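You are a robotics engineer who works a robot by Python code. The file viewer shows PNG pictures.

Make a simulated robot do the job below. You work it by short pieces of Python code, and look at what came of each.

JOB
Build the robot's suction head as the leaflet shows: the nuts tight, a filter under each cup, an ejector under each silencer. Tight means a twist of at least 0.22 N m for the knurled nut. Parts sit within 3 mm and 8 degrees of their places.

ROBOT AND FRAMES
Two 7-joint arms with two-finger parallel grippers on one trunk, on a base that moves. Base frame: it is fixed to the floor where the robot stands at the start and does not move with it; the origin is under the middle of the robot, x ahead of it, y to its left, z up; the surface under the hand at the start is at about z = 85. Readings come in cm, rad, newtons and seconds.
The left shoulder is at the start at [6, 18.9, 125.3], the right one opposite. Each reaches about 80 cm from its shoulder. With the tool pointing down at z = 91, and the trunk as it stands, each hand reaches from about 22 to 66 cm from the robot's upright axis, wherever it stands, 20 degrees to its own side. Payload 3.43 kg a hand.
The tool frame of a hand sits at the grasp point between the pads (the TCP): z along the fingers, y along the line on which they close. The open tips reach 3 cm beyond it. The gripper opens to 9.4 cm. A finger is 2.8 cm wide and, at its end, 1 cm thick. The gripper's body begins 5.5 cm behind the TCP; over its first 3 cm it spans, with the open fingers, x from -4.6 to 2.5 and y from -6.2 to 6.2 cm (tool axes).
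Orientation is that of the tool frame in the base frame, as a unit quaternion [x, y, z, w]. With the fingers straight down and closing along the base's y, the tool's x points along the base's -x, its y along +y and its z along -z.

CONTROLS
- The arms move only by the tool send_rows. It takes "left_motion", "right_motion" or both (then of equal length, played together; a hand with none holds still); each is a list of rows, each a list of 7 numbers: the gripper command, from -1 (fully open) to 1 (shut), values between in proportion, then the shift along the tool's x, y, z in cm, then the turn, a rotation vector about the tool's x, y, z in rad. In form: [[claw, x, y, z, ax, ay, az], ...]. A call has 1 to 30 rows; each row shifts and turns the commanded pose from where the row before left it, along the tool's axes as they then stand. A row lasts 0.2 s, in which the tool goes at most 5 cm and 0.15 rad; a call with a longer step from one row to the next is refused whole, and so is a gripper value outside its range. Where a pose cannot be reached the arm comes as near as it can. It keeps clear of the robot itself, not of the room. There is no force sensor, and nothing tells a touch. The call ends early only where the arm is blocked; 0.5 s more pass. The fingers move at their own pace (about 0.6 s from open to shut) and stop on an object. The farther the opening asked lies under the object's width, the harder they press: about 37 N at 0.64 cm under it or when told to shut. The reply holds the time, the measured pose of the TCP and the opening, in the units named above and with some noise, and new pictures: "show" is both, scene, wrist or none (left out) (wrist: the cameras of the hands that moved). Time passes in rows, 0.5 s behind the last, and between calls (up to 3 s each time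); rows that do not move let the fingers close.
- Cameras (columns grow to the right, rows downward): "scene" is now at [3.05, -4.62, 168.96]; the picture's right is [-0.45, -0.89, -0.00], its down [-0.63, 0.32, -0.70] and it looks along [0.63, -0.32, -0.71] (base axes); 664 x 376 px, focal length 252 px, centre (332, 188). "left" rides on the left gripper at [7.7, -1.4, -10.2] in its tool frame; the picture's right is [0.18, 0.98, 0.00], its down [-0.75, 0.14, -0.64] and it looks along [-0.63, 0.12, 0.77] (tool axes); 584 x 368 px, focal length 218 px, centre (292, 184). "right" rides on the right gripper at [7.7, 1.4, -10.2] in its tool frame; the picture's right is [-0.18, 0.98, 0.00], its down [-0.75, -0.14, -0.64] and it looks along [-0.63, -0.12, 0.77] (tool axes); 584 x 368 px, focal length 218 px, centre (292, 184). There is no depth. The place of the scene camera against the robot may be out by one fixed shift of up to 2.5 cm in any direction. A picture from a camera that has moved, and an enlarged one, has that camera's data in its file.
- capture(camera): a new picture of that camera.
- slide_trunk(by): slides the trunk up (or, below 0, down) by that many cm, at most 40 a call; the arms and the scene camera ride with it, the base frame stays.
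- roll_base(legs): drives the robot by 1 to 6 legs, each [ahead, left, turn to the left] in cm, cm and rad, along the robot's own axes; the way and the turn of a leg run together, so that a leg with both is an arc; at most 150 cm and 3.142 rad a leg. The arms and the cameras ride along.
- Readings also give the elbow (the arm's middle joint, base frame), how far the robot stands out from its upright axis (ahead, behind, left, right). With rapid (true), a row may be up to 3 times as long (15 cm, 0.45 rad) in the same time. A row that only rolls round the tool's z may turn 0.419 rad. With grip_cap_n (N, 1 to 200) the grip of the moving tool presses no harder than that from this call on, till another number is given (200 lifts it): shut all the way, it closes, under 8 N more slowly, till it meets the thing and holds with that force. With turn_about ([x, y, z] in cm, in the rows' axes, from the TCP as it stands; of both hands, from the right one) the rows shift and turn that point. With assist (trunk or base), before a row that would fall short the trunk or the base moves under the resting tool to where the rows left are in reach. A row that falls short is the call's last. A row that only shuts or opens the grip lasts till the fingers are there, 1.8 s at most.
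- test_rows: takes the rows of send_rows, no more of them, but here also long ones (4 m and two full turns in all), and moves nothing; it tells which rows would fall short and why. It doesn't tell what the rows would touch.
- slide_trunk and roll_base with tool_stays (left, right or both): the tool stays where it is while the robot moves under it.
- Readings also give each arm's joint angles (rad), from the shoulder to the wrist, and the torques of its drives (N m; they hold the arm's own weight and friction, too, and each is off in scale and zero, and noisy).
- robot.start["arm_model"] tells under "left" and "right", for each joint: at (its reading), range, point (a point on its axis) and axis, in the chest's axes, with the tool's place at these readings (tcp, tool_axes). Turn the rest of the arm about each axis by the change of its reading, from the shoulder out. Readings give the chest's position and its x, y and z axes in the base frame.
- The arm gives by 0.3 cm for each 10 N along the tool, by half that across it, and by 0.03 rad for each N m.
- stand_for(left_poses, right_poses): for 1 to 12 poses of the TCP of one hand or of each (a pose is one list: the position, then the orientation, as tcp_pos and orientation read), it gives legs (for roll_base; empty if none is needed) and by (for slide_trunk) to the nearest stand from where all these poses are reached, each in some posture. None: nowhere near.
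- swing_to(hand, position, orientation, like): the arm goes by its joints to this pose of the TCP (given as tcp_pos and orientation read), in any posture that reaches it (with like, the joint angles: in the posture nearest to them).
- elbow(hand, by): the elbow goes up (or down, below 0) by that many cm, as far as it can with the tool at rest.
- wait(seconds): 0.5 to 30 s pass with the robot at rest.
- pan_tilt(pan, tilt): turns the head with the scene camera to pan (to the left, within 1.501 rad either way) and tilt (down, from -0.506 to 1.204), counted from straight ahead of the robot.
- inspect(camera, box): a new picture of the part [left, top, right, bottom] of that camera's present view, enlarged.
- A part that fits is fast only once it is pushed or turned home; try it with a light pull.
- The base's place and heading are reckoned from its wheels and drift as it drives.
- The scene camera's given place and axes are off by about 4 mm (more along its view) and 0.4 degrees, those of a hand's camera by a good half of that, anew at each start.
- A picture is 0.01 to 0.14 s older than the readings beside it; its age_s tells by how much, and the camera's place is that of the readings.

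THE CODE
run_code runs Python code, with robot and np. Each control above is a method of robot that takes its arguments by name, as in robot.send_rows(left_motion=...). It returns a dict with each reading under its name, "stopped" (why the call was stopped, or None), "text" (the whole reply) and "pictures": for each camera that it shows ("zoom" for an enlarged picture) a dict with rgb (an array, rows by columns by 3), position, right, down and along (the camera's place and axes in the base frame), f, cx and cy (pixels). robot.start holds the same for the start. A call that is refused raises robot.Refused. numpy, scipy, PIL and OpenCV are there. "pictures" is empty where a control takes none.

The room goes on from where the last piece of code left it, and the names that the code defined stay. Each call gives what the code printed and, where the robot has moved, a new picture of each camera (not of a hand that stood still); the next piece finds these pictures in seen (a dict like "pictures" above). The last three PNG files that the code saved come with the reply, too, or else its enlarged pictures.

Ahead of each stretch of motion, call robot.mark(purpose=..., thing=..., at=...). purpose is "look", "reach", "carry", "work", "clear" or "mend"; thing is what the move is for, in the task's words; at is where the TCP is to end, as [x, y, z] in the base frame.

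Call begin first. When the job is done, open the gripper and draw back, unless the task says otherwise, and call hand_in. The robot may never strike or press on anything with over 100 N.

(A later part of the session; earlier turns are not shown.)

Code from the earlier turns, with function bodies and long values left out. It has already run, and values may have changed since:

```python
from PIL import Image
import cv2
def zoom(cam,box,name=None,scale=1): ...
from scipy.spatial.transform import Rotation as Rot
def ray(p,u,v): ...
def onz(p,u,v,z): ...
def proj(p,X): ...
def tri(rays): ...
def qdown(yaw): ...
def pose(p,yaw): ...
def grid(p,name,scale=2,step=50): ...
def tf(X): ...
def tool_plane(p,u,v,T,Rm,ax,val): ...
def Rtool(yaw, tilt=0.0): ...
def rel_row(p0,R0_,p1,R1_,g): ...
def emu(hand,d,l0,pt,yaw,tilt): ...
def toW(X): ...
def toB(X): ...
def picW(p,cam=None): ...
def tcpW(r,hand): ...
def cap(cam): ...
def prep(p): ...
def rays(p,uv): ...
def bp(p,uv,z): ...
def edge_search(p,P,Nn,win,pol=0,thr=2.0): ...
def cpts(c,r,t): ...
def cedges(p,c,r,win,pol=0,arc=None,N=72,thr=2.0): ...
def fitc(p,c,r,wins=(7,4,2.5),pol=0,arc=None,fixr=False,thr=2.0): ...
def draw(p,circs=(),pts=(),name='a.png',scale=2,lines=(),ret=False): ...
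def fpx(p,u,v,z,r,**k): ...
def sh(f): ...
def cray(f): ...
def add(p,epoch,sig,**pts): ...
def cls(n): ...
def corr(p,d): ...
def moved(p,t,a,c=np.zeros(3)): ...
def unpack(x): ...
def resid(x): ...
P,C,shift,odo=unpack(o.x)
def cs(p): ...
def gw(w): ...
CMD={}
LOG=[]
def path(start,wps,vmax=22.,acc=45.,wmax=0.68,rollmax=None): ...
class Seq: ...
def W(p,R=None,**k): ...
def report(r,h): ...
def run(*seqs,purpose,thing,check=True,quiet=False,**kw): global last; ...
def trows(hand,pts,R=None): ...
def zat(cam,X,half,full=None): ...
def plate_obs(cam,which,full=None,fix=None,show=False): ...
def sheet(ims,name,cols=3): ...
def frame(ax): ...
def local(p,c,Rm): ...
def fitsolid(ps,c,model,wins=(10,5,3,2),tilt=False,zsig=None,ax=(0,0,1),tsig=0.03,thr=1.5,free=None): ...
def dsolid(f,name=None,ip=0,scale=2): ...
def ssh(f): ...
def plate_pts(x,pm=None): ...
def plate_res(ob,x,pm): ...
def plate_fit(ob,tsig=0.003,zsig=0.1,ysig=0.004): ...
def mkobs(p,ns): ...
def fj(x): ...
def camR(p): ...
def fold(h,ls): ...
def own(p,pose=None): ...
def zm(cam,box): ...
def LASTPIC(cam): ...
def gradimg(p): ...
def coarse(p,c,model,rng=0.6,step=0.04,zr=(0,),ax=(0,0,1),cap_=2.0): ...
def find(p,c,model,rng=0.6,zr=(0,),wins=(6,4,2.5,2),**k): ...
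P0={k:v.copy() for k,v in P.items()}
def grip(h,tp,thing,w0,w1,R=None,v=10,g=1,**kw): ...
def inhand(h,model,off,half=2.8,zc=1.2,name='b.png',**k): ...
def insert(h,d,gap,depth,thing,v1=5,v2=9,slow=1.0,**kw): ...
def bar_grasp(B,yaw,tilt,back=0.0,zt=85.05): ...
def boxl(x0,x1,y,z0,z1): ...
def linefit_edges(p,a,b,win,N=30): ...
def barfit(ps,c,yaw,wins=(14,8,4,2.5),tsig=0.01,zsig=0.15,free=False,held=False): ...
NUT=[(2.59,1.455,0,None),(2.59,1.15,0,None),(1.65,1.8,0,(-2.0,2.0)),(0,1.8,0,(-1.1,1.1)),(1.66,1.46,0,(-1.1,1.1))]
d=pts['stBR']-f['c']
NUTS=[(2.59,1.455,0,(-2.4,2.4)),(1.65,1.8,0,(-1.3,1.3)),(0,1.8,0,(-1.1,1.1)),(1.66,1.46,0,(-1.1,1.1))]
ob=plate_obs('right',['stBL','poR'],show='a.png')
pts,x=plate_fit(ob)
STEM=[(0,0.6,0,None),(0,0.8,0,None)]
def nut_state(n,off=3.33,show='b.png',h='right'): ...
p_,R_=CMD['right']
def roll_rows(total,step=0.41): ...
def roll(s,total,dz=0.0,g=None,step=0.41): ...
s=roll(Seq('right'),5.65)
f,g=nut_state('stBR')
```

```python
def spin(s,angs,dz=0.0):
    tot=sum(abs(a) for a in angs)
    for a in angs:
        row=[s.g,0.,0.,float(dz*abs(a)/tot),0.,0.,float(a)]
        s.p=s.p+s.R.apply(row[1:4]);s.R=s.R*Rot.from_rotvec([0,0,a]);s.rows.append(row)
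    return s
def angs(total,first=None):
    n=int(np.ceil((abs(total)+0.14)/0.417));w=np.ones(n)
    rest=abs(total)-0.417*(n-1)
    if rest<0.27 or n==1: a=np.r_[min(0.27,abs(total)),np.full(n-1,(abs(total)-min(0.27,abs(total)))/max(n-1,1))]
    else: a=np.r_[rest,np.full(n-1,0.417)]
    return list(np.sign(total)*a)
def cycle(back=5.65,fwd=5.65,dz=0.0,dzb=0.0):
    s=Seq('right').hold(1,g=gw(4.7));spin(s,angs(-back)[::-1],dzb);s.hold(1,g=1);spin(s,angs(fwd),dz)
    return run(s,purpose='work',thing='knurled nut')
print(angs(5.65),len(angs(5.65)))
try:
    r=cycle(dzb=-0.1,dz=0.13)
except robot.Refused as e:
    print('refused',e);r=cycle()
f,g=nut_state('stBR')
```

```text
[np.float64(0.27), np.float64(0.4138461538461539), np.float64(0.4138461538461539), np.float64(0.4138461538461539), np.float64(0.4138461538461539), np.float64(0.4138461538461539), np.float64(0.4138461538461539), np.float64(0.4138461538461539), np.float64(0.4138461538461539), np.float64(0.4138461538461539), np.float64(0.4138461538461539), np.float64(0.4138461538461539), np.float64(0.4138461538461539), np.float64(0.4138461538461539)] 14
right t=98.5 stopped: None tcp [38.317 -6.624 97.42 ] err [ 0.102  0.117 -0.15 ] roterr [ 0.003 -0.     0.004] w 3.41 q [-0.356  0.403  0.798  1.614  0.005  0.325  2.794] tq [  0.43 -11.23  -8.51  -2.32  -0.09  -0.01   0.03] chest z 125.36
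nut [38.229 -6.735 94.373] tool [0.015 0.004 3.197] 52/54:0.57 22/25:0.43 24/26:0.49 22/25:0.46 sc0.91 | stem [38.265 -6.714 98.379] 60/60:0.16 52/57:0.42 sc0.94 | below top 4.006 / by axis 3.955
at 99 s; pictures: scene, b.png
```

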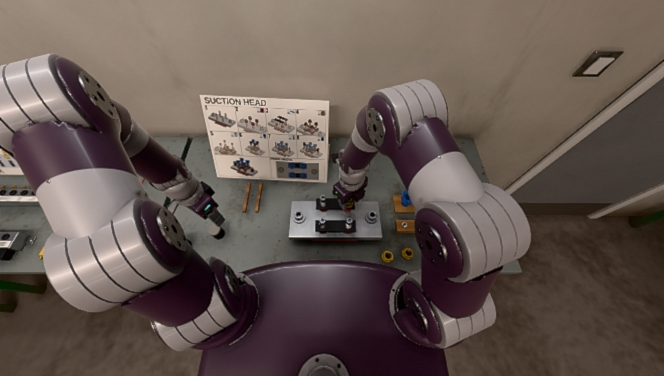

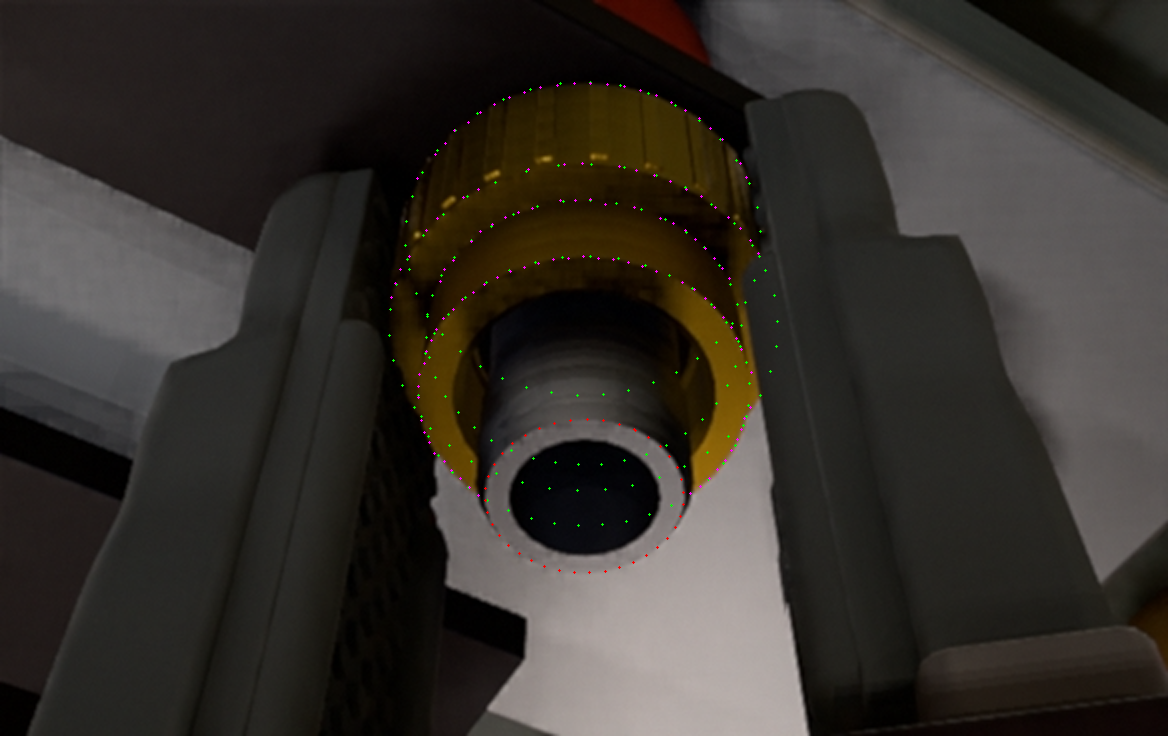

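```python
def tq7(r): return r['right_joint torques'][6]
for i in range(2):
    r=cycle(dzb=0.0,dz=0.17);f,g=nut_state('stBR')
    if abs(tq7(r))>0.22: break
```

```text
right t=106.2 stopped: None tcp [38.162 -6.705 97.35 ] err [-0.053  0.036 -0.05 ] roterr [0.    0.    0.002] w 3.41 q [-0.358  0.403  0.768  1.641  0.     0.33   2.803] tq [ -0.38 -11.83  -8.51  -2.54   0.23  -0.19   0.07] chest z 124.83
nut [38.273 -6.713 94.217] tool [0.062 0.015 3.183] 47/54:0.61 24/26:0.41 25/25:0.46 23/25:0.41 sc0.89 | stem [38.266 -6.714 98.267] 60/60:0.13 53/60:0.46 sc0.95 | below top 4.050 / by axis 4.057
right t=113.9 stopped: None tcp [38.198 -6.701 97.26 ] err [-0.017  0.041  0.03 ] roterr [-0.001  0.002 -0.002] w 3.41 q [-0.354  0.421  0.745  1.653  0.005  0.323  2.801] tq [ 0.45 -9.7  -7.39 -2.23  0.02  0.01 -0.05] chest z 124.77
nut [38.266 -6.714 94.004] tool [0.057 0.012 3.226] 48/55:0.61 22/23:0.46 24/26:0.39 22/25:0.41 sc0.92 | stem [38.265 -6.71  98.198] 60/60:0.16 54/58:0.42 sc0.95 | below top 4.195 / by axis 4.193
at 114 s; pictures: scene, b.png
```

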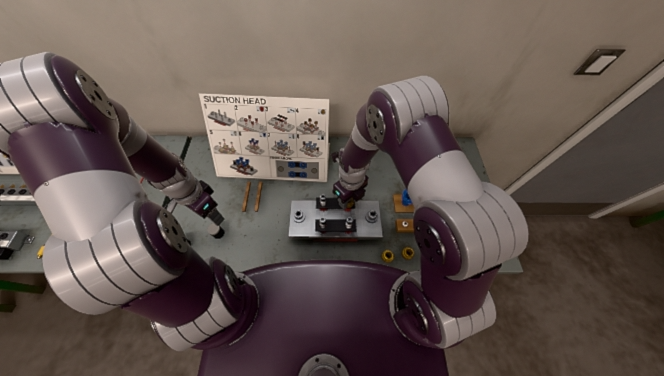

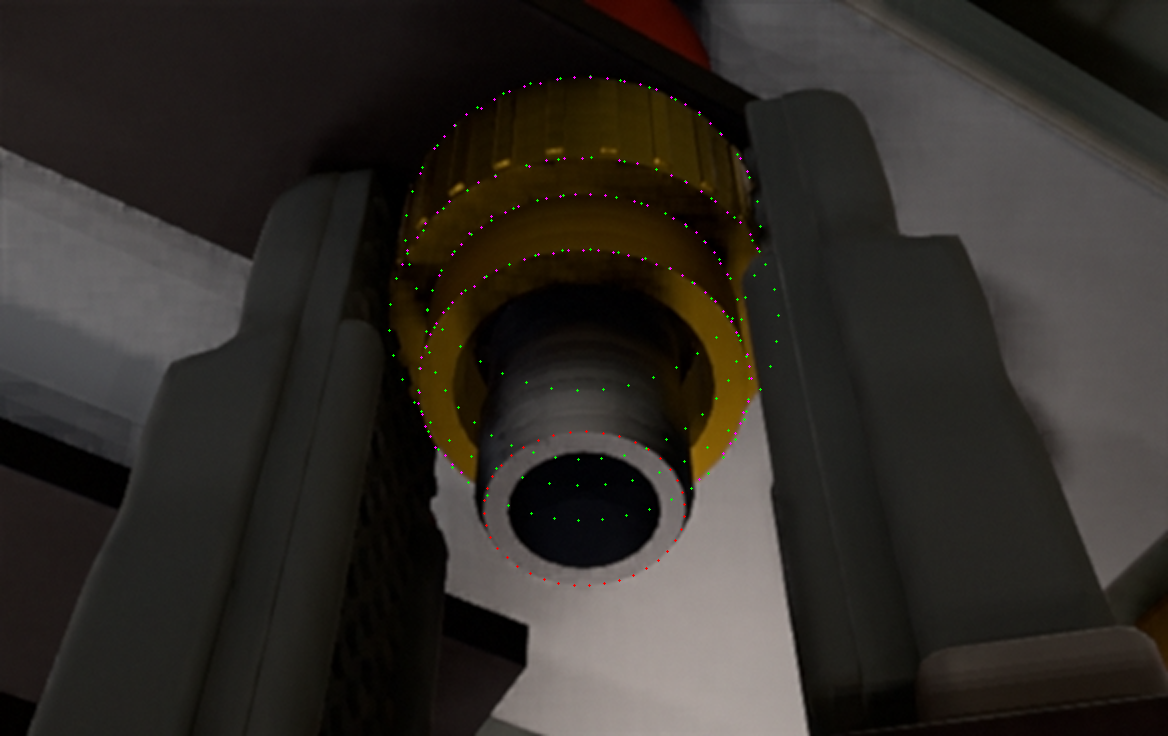

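```python
r=cycle(dzb=-0.08,dz=0.135);f,g=nut_state('stBR')
```

```text
right t=121.8 stopped: None tcp [38.161 -6.719 97.21 ] err [-0.054  0.022  0.035] roterr [-0.002 -0.001 -0.002] w 3.41 q [-0.356  0.436  0.719  1.672  0.     0.312  2.806] tq [  0.   -11.59  -9.43  -3.7    0.09  -0.26  -0.03] chest z 124.77
nut [38.262 -6.712 93.837] tool [0.055 0.008 3.338] 46/50:0.62 24/25:0.64 24/24:0.58 22/24:0.40 sc0.91 | stem [38.306 -6.684 98.204] 60/60:0.14 54/60:0.42 sc0.95 | below top 4.367 / by axis 4.306
at 122 s; pictures: scene, b.png
```

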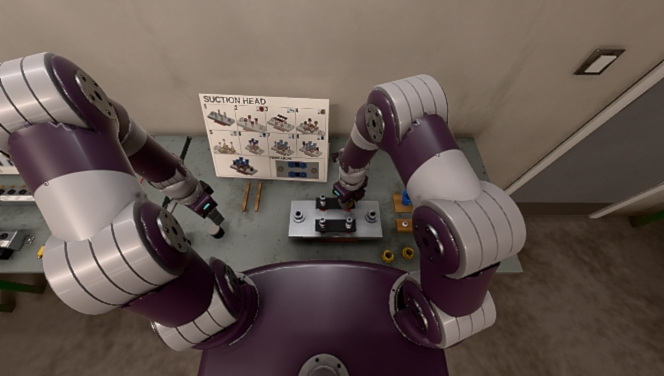

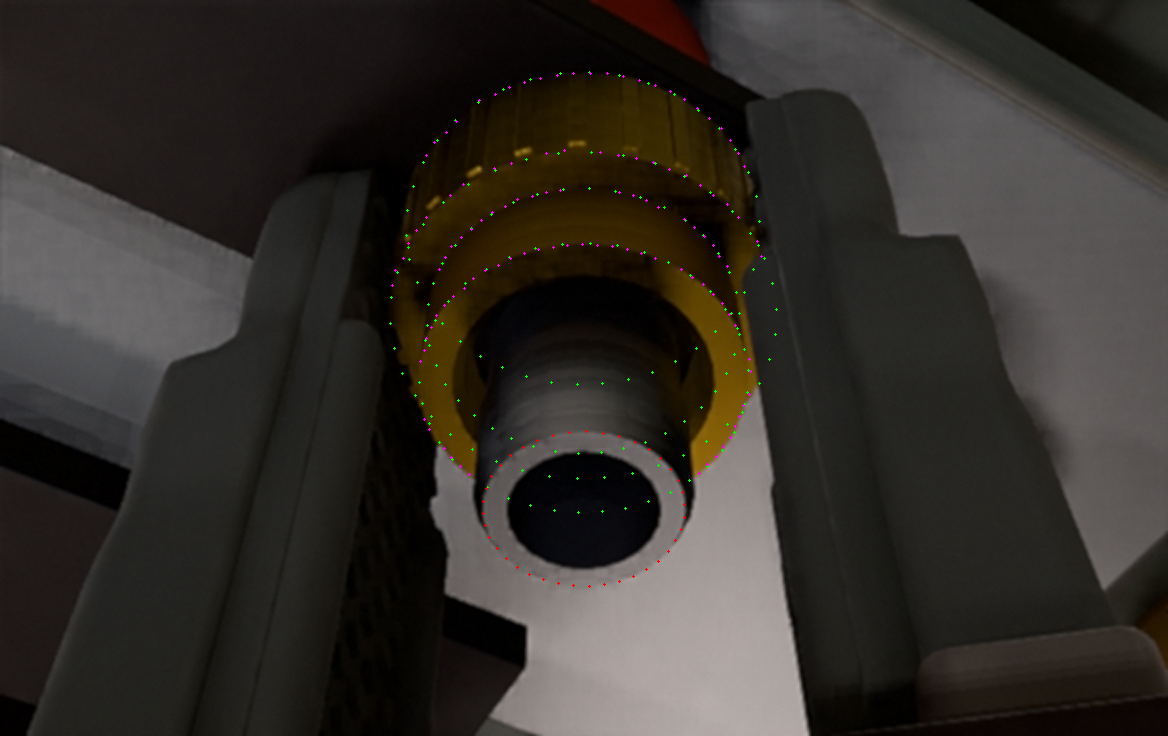

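```python
r=cycle(fwd=3.2,dzb=-0.04,dz=0.07);f,g=nut_state('stBR')
```

```text
right t=128.5 stopped: None tcp [38.149 -6.598 97.03 ] err [-0.066  0.144 -0.115] roterr [ 0.    -0.006  0.003] w 3.42 q [-0.358  0.419  0.723  1.677 -0.005  0.318  0.358] tq [  0.69 -11.53  -8.23  -2.51   0.19   0.05   0.21] chest z 124.26
nut [38.159 -6.731 93.971] tool [0.056 0.01  3.174] 50/53:0.56 21/23:0.60 25/25:0.54 21/23:0.48 sc0.83 | stem [38.14  -6.722 98.279] 60/60:0.28 50/55:0.55 sc0.91 | below top 4.309 / by axis 4.284
at 128 s; pictures: scene, right, b.png
```

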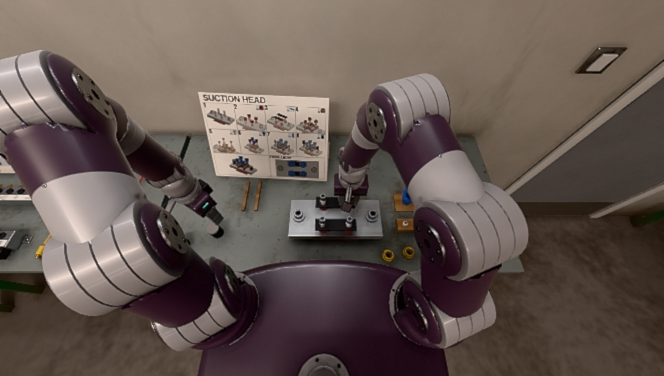

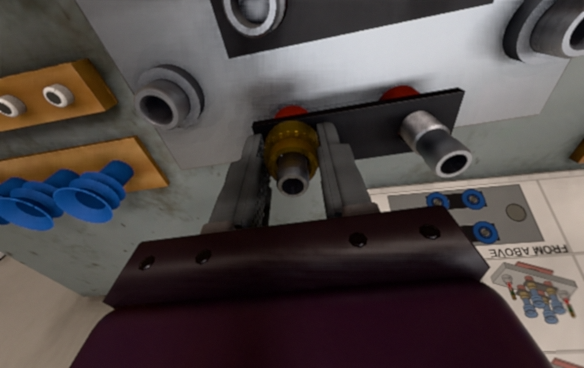

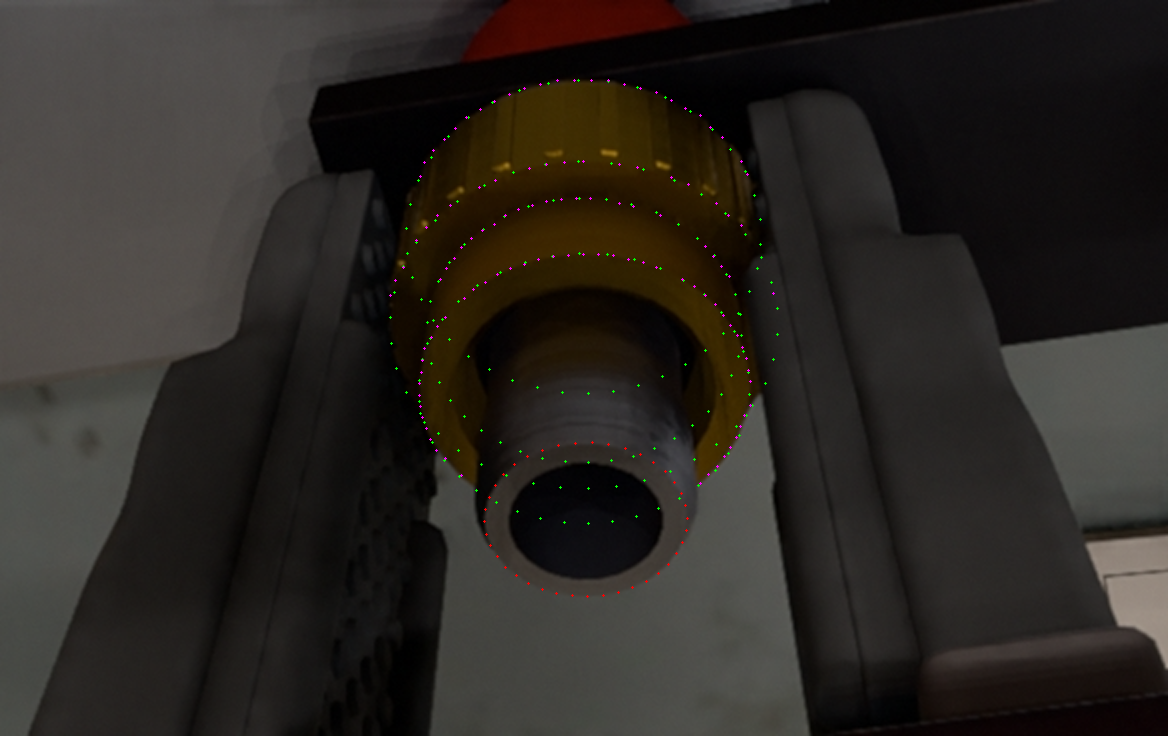

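```python
def knurl(h='right',name=None):
    p_,R_=CMD[h];zk=zm(h,[245,110,343,172])
    return zk
k0=knurl()
s=Seq('right').hold(1,g=1);spin(s,[0.06,0.06])
r=run(s,purpose='work',thing='knurled nut',grip_cap_n=36)
k1=knurl();sheet([k0['rgb'],k1['rgb']],'a.png',cols=1)
print([l['r']['right_joint torques'][6] for l in LOG if l['h']=='left'])
```

```text
right t=129.4 stopped: None tcp [38.142 -6.59  97.03 ] err [-0.073  0.151 -0.115] roterr [ 0.001 -0.002  0.023] w 3.36 q [-0.358  0.419  0.723  1.677 -0.005  0.318  0.457] tq [  1.01 -11.19  -8.34  -2.59   0.53   0.     0.83] chest z 124.26
[0.03, 0.04, 0.03, 0.04, 0.07, -0.03, 0.04, 0.01, 0.07, 0.02, 0.03, 0.04, 0.02, 0.01, 0.03, 0.01, 0.0, 0.05, 0.02, 0.04, 0.0]
at 129 s; pictures: scene, right, a.png
```

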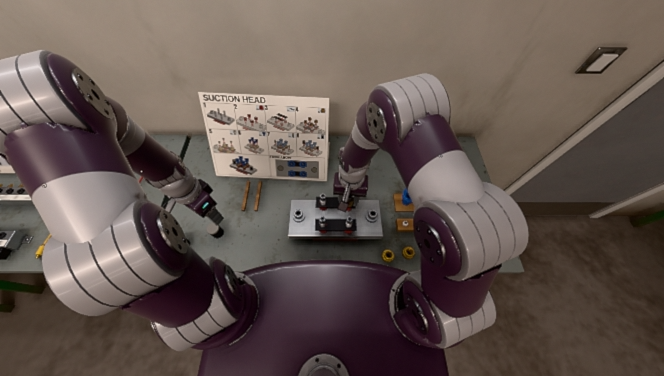

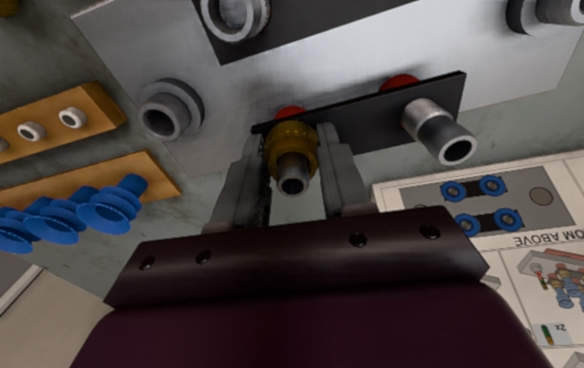

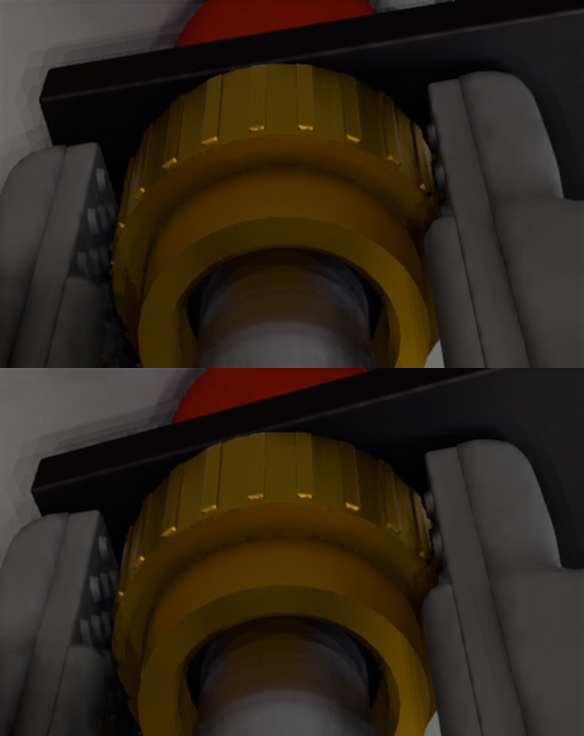

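```python
run(Seq('right').hold(1,g=gw(5.4)),purpose='clear',thing='knurled nut')
zk=zm('right',[215,95,370,193]);grid(zk,'a.png')
p_,R_=CMD['right'];N1=np.r_[P0['nut1'][:2]+[0.22,0.2],85.05]
def nut_tilt_grasp(N,tilt):
    R=Rtool(0,tilt);tip=np.r_[N[:2],N[2]+0.12+1.4*np.sin(tilt)]+[0.12,0,0]
    return tip-R.apply([0,0,3.0]),R
for tilt in [0.2,0.23,0.26,0.3]:
    tpN,RN=nut_tilt_grasp(N1,tilt)
    s=Seq('right').go(W([p_[0],p_[1],103],b=2.2),W([58,-17,101],RN,b=6),W(tpN+[-1.0,0,3.8],RN))
    s.go(W(tpN+[0.4,0,0]));print(tilt,s.test())
```

```text
right t=130.1 stopped: None tcp [38.146 -6.64  96.99 ] err [-0.069  0.101 -0.155] roterr [-0.001 -0.002  0.003] w 5.34 q [-0.356  0.421  0.723  1.676 -0.007  0.319  0.48 ] tq [  0.54 -10.62  -8.11  -2.65  -0.01  -0.01   0.02] chest z 124.27
0.2 (16, 'every row is in reach')
0.23 (16, 'every row is in reach')
0.26 (16, 'every row is in reach')
0.3 (16, 'every row is in reach')
at 130 s; pictures: scene, right, a.png
```

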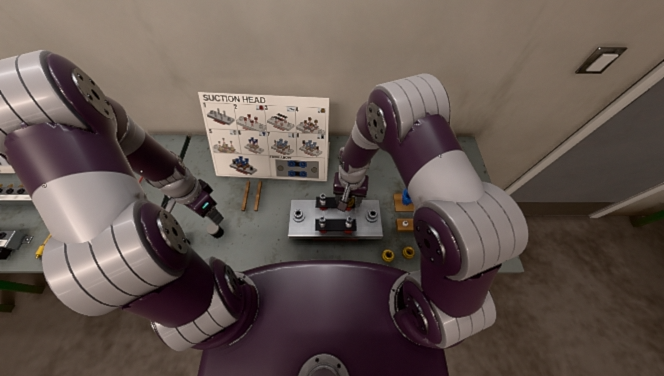

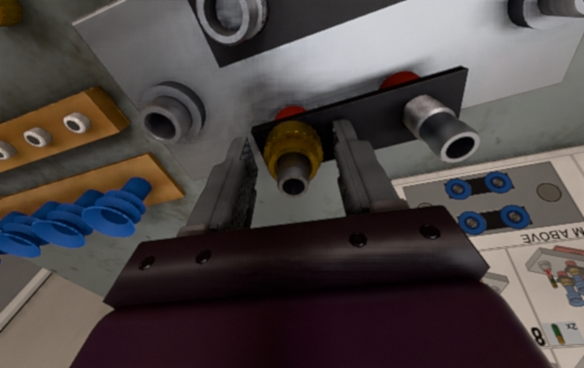

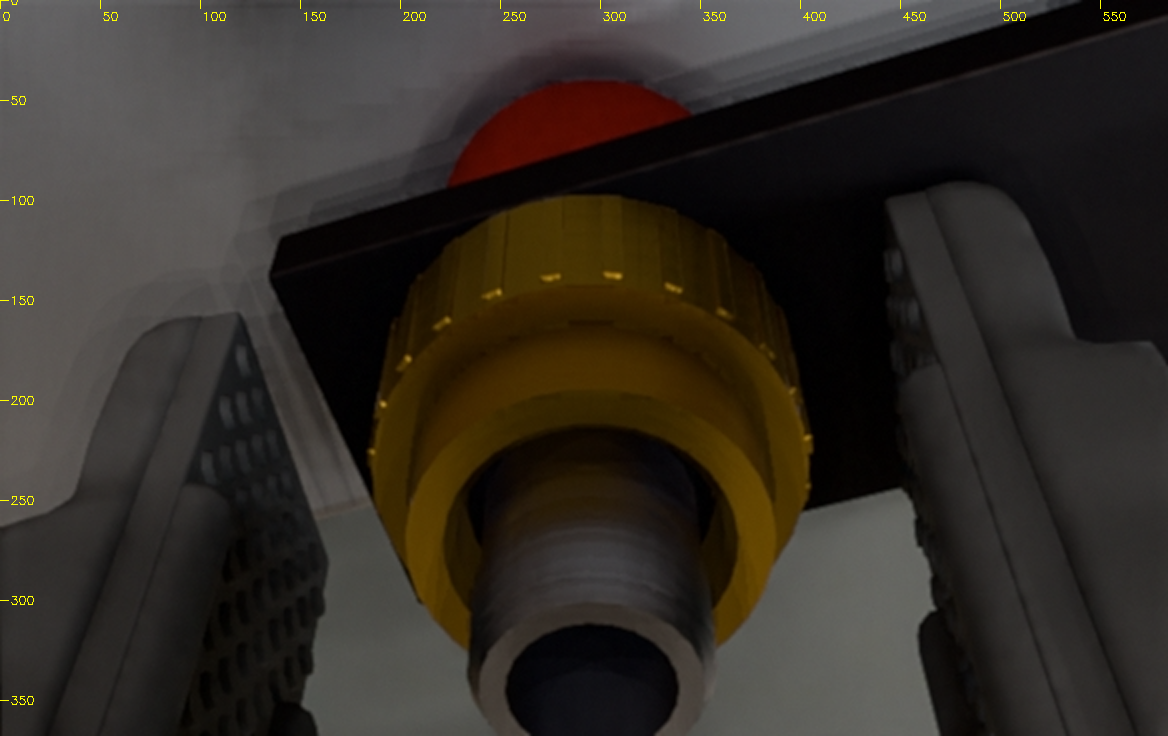

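```python
zl=zm('left',[25,215,123,277]);im=(np.clip((zl['rgb']/255.)**0.55,0,1)*255).astype(np.uint8);Image.fromarray(cv2.resize(im,None,fx=2,fy=2,interpolation=cv2.INTER_CUBIC)).save('a.png')
def bright(p,name=None,gam=0.55,scale=2):
    im=(np.clip((p['rgb']/255.)**gam,0,1)*255).astype(np.uint8);im=cv2.resize(im,None,fx=scale,fy=scale,interpolation=cv2.INTER_CUBIC)
    if name: Image.fromarray(im).save(name)
    return im
bright(zm('right',[240,100,338,162]),'b.png')
```

```text
at 130 s; pictures: a.png, b.png
```

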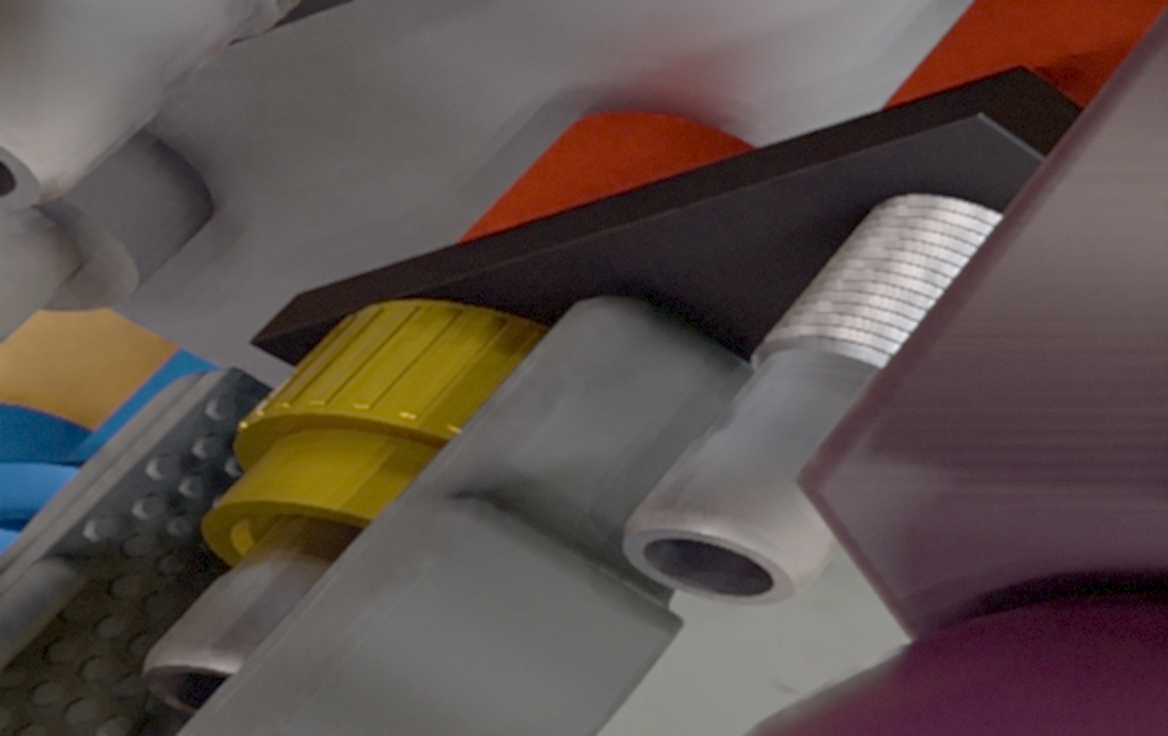

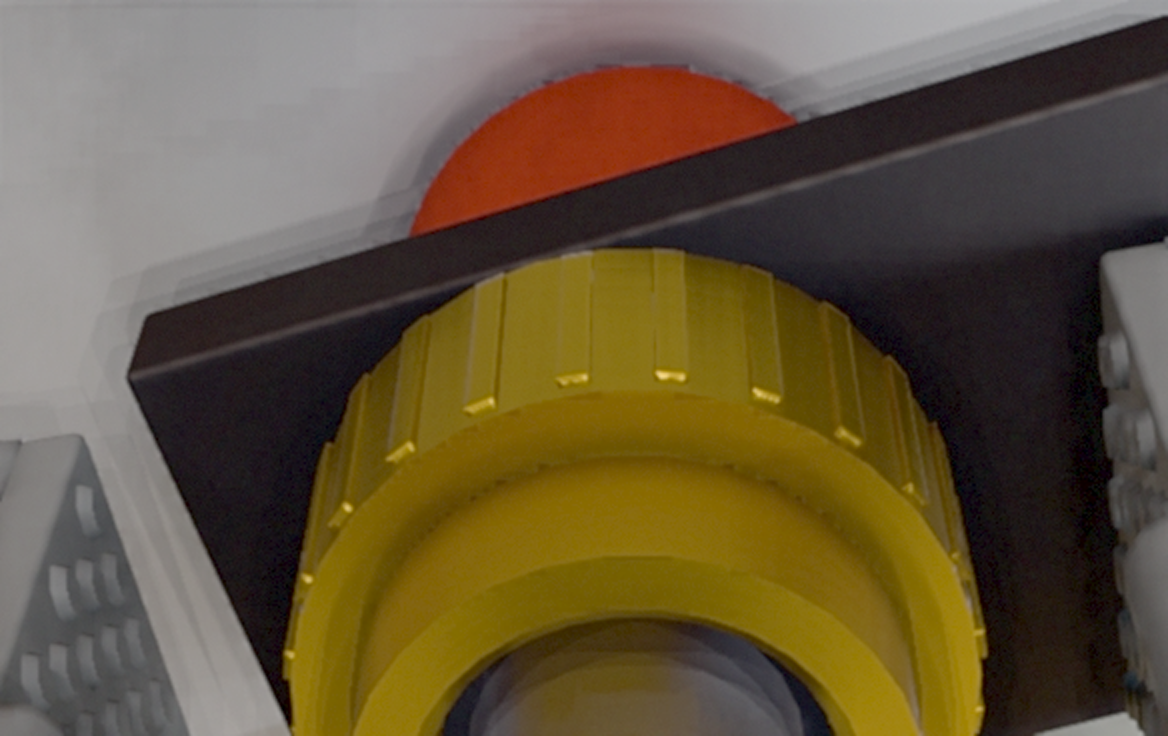

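```python
tpN,RN=nut_tilt_grasp(N1,0.22);p_,R_=CMD['right']
s=Seq('right').go(W([p_[0],p_[1],103],b=2.2),W([58,-17,101],RN,b=6),W(tpN+[-1.0,0,3.8],RN))
r=run(s,purpose='reach',thing='knurled nut')
z=zat('right',N1+[0,0,1.3],3.0);f=find(z,N1,NUT,zr=(-0.2,0,0.2));print(ssh(f));dsolid(f,'b.png')
```

```text
right t=132.9 stopped: None tcp [ 65.913 -17.743  92.24 ] err [ 0.101 -0.041  0.037] roterr [0.001 0.003 0.004] w 5.34 q [-0.017  1.346  0.201  0.654 -0.002  0.721  0.016] tq [  0.35 -17.38 -11.11  -5.13   0.08  -0.27   0.02] chest z 124.94
[ 67.613 -17.855  85.003] axis [-0.  0.  1.] 52/60:0.34 54/60:0.63 42/45:0.54 7/26:0.88 12/18:0.70 sc0.88
at 133 s; pictures: scene, right, b.png
```

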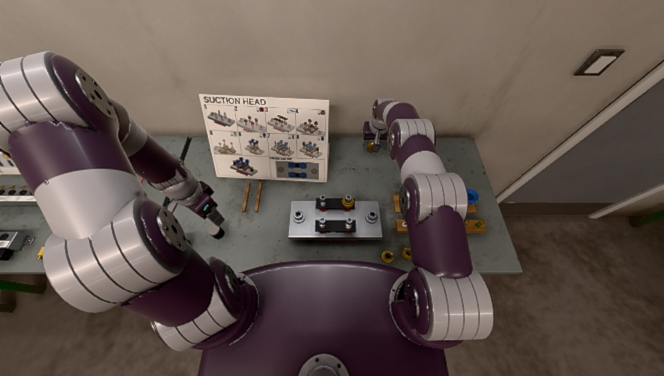

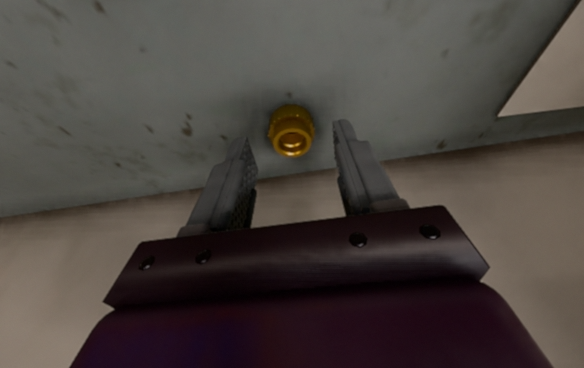

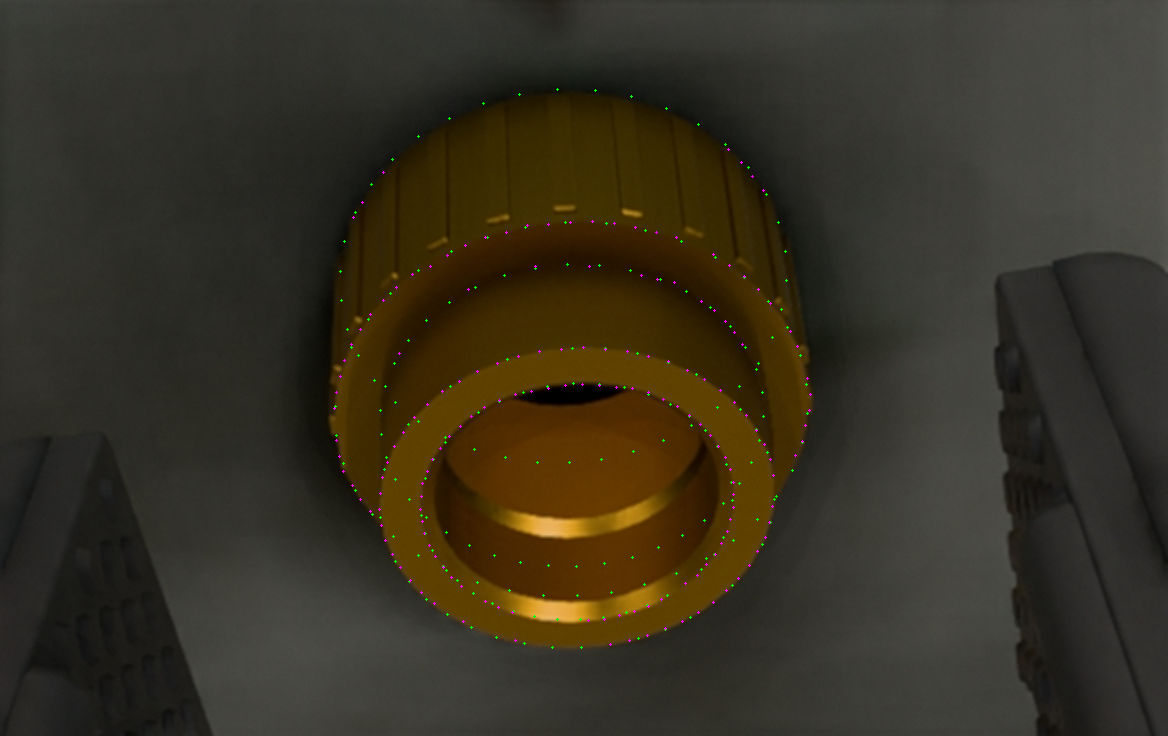

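```python
N1=np.array([67.56,-17.85,85.05]);tpN,RN=nut_tilt_grasp(N1,0.22)
grip('right',tpN,'knurled nut',3.2,3.9,v=8)
p_,R_=CMD['right'];offN=R_.inv().apply(N1-p_);print(offN)
PLX=np.array([34.42,-2.73,98.29,-0.002,0,0]);P.update(plate_pts(PLX))
hov=np.r_[P['stBL'][:2],99.8]-RN.apply(offN)
s=Seq('right').go(W(p_+[-3,0,7],b=5),W([44,-4,104],b=6),W(hov))
r=run(s,purpose='carry',thing='knurled nut')
ob=plate_obs('right',['stBR','stFR','stFL','poR','poL'],show='a.png');pts,x=plate_fit(ob)
f=inhand('right',NUT,offN,half=3.0,tilt=True,tsig=0.03);print(pts['stBL']-f['c'])
```

```text
right t=135.6 stopped: None tcp [ 67.109 -17.77   88.42 ] err [0.084 0.08  0.017] roterr [0.004 0.001 0.001] w 3.46 q [-0.016  1.632  0.031  0.431  0.     0.826  0.016] tq [ -0.39 -17.67  -9.81  -4.11  -0.05  -0.05   0.03] chest z 124.94
[0.21  0.    3.389]
right t=139.1 stopped: None tcp [ 37.683   1.323 103.05 ] err [-0.01   0.061 -0.103] roterr [0.001 0.004 0.001] w 3.46 q [-0.632  0.188  0.848  1.634 -0.417  0.318  1.018] tq [  0.12 -10.81  -9.35  -3.6   -0.18  -0.2    0.1 ] chest z 124.98
stBR 40 [38.13  -6.781 98.29 ] r=0.607 rms=0.14 n=72 | [38.119 -6.773 98.29 ] r=0.795 rms=0.30 n=38
stFR 39 [30.512 -6.739 98.29 ] r=0.612 rms=0.11 n=72 | [30.513 -6.737 98.29 ] r=0.798 rms=0.21 n=60
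stFL 30 [30.546  1.261 98.29 ] r=0.602 rms=0.09 n=25 | [30.54  1.26 98.29] r=0.804 rms=0.12 n=28
poR 34 [ 34.289 -14.534  93.89 ] r=0.938 rms=0.42 n=52 | [ 34.274 -14.549  93.89 ] r=1.273 rms=0.50 n=47
poL 40 [34.386  9.047 93.89 ] r=0.967 rms=0.10 n=72 | [34.382  9.043 93.89 ] r=1.251 rms=0.16 n=60
plate [34.33  -2.758 98.294] [-3.823  0.753 -1.812] mrad rms 0.72
held [38.233  1.25  99.65 ] axis [-0.009  0.01   1.   ] 48/60:0.59 53/56:0.56 38/42:0.60 25/26:0.62 22/25:0.54 sc0.88 tool [ 0.238 -0.013  3.537]
[-0.087 -0.023 -1.346]
at 139 s; pictures: scene, right, a.png, b.png
```

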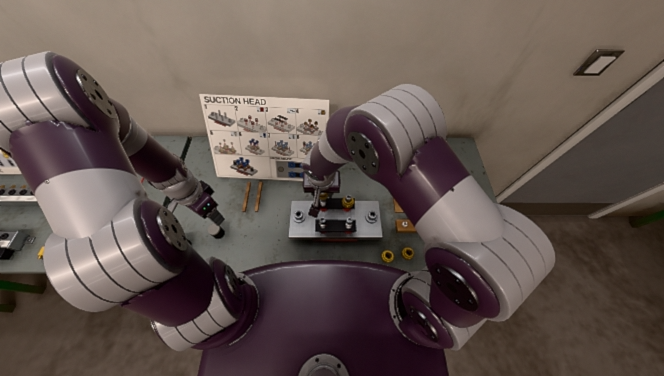

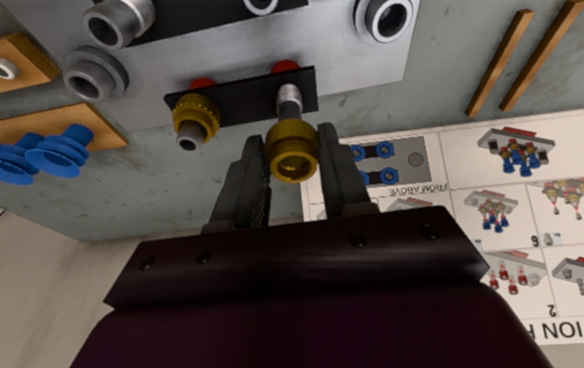

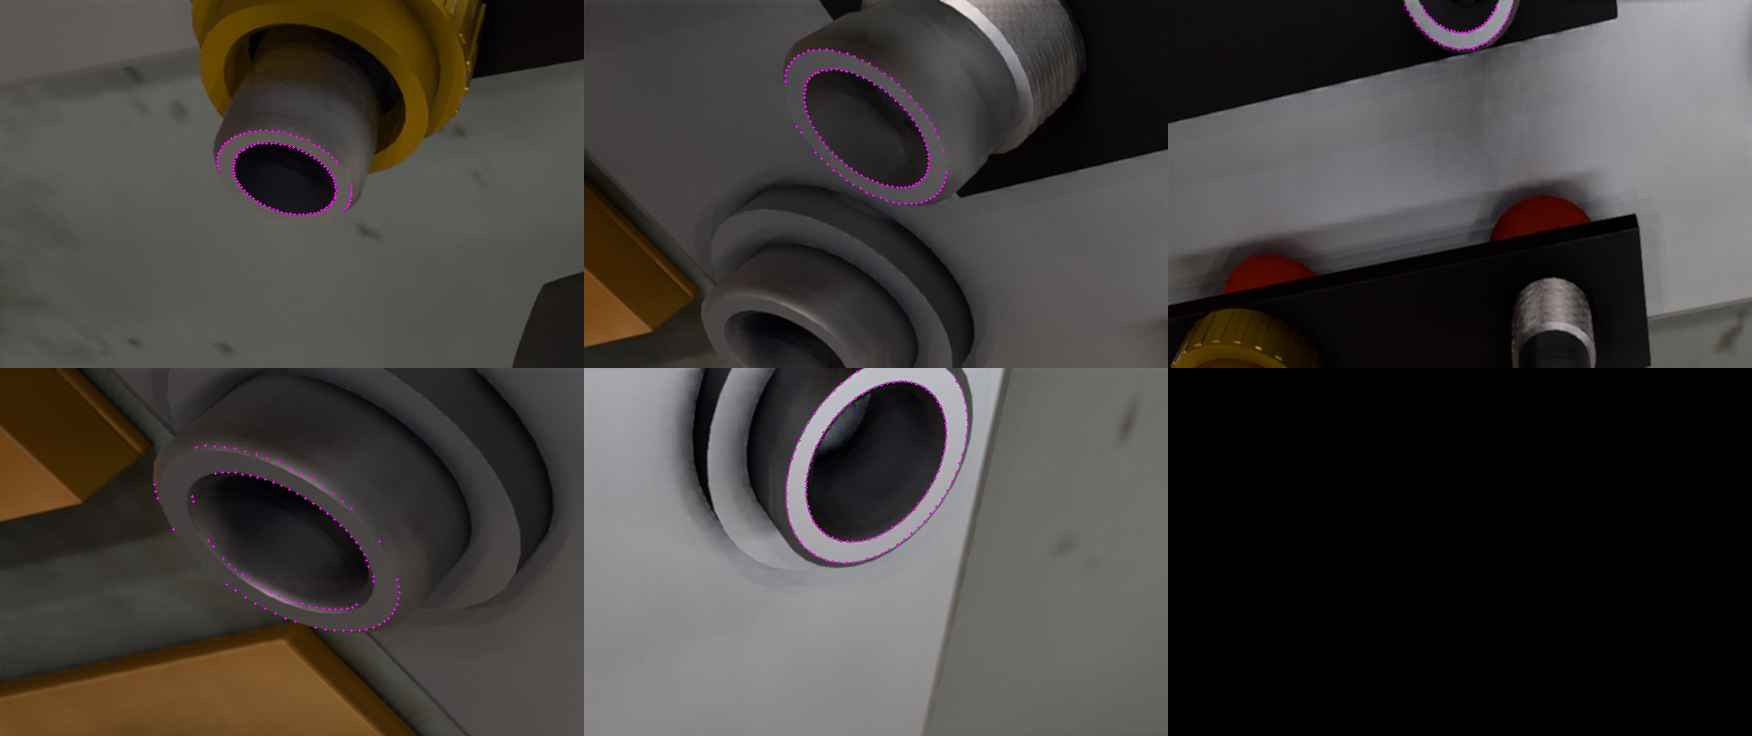

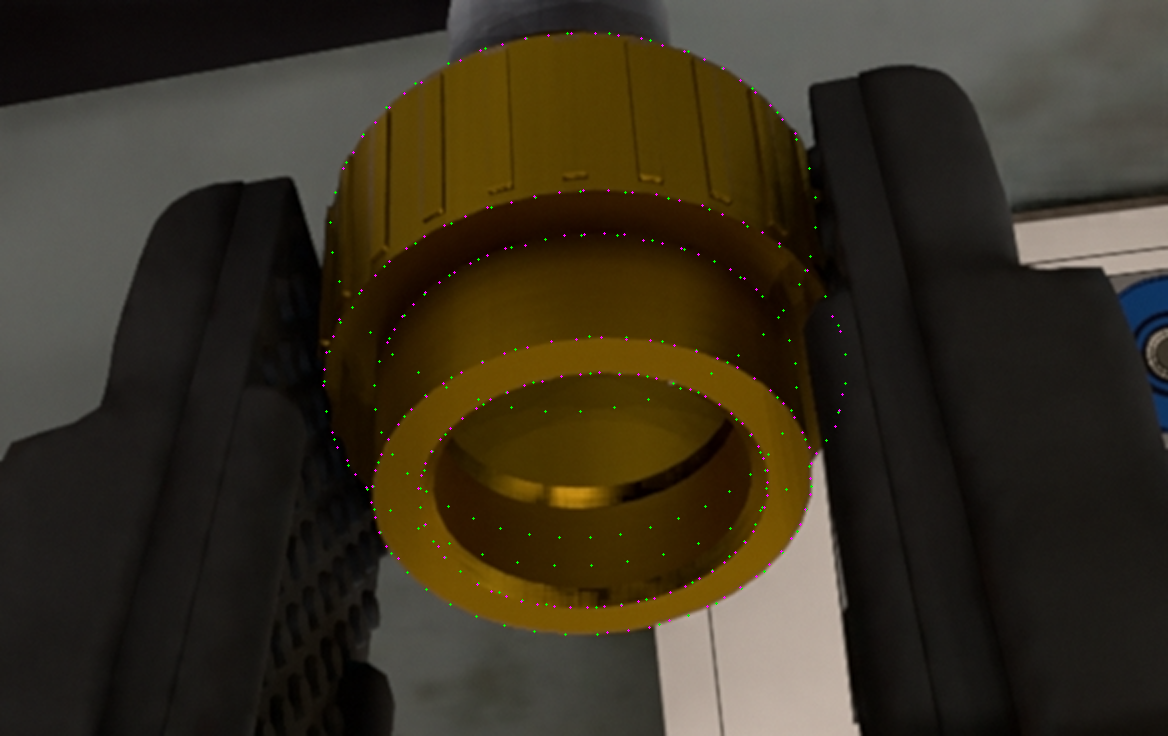

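```python
d=pts['stBL']-f['c'];offN2=CMD['right'][1].inv().apply(f['c']-CMD['right'][0])
r=insert('right',d*0.8,1.35,5.05,'knurled nut',v1=4,v2=4)
def nut_state(n=None,off=3.33,show='b.png',h='right',offv=None):
    p_,R_=CMD[h];c=p_+R_.apply([0,0,off] if offv is None else offv)
    zh=zat(h,c+[0,0,2.2],3.4)
    f=find(zh,c,NUTS,rng=0.25,zr=(-0.45,-0.3,-0.15,0,0.15,0.3,0.45))
    g=find(zh,np.r_[f['c'][:2],98.28],STEM,rng=0.3,zr=(-0.2,0,0.2),zsig=0.2)
    o=zh['position'];dv=g['c']-o;t=((f['c']-o)[:2]@dv[:2])/(dv[:2]@dv[:2]);g2=o+dv*t
    im=dsolid(f);q=proj(zh,cpts(g['c'],0.8,np.linspace(0,6.28,40)))*2
    for u,v in q: cv2.circle(im,(int(u),int(v)),1,(255,0,0),-1)
    if show: Image.fromarray(im).save(show)
    f['below']=(g['c'][2]+g2[2])/2-f['c'][2]
    print('nut',f['c'],'tool',R_.inv().apply(f['c']-p_),f['stat'],'| stem',g['c'],g['stat'],'| below top %.3f / by axis %.3f'%(g['c'][2]-f['c'][2],g2[2]-f['c'][2]))
    return f,g
f,g=nut_state(offv=offN2)
```

```text
right t=140.9 stopped: None tcp [37.771  1.267 98.01 ] err [ 0.148  0.022 -0.093] roterr [ 0.002  0.003 -0.001] w 3.38 q [-0.634  0.267  0.99   1.503 -0.564  0.239  1.171] tq [ -1.08 -10.3   -7.97  -2.8    0.13  -0.25   0.02] chest z 124.9
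nut [38.166  1.253 94.568] tool [0.242 0.008 3.568] 55/56:0.50 24/26:0.46 20/20:0.32 22/24:0.42 sc0.90 | stem [38.055  1.267 98.339] 60/60:0.18 53/56:0.41 sc0.97 | below top 3.771 / by axis 3.683
at 141 s; pictures: scene, right, b.png
```

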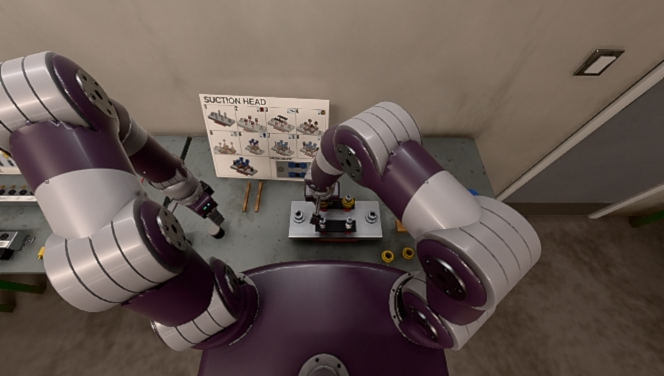

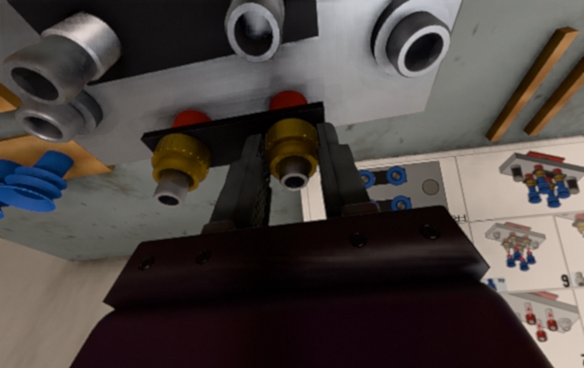

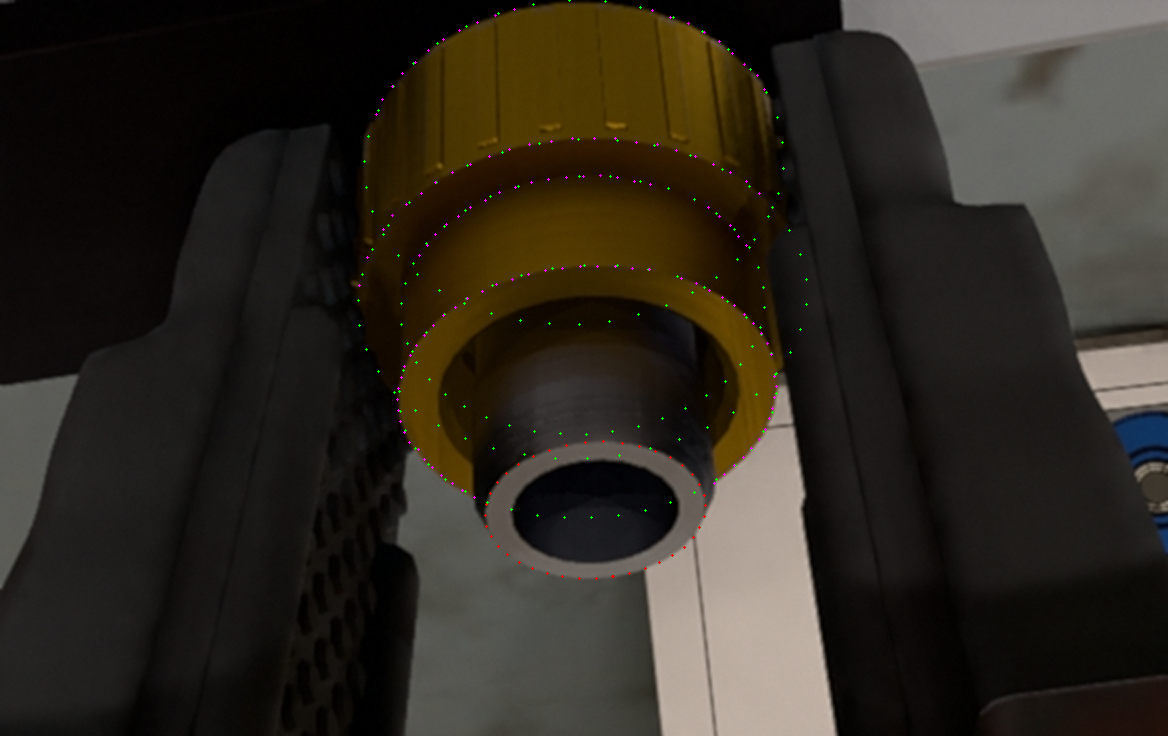

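```python
s=Seq('right').hold(1,g=gw(4.9));p0_,R0_=s.p,s.R
up=np.array([38.21,1.26,98.03]);Ru=Rtool(0.16);rv=(R0_.inv()*Ru).as_rotvec()
for k in (0.5,1.0): s.step(p0_+(up-p0_)*k,R0_*Rot.from_rotvec(rv*k))
spin(s,angs(-(3.4-0.16))[::-1]);s.hold(1,g=1)
a=angs(5.65);spin(s,[0.12],0.2);spin(s,[0.15],0.1);spin(s,a[1:],0.1)
print(len(s.rows),[np.linalg.norm(r_[4:]).round(3) for r_ in s.rows[:4]])
r=run(s,purpose='work',thing='knurled nut',grip_cap_n=18);f,g=nut_state(off=3.1)
```

```text
28 [np.float64(0.0), np.float64(0.136), np.float64(0.136), np.float64(0.371)]
right t=148.6 stopped: None tcp [38.281  1.349 97.89 ] err [0.071 0.089 0.26 ] roterr [-0.001  0.001  0.007] w 3.55 q [-0.555  0.546  0.604  1.59   0.     0.403  2.798] tq [-0.91 -9.93 -7.17 -3.14  0.1  -0.47 -0.02] chest z 125.01
nut [38.268  1.308 94.269] tool [0.074 0.015 3.361] 46/54:0.33 29/31:0.47 24/26:0.38 20/21:0.29 sc0.91 | stem [38.284  1.321 98.084] 60/60:0.26 52/56:0.50 sc0.93 | below top 3.815 / by axis 3.789
at 149 s; pictures: scene, right, b.png
```

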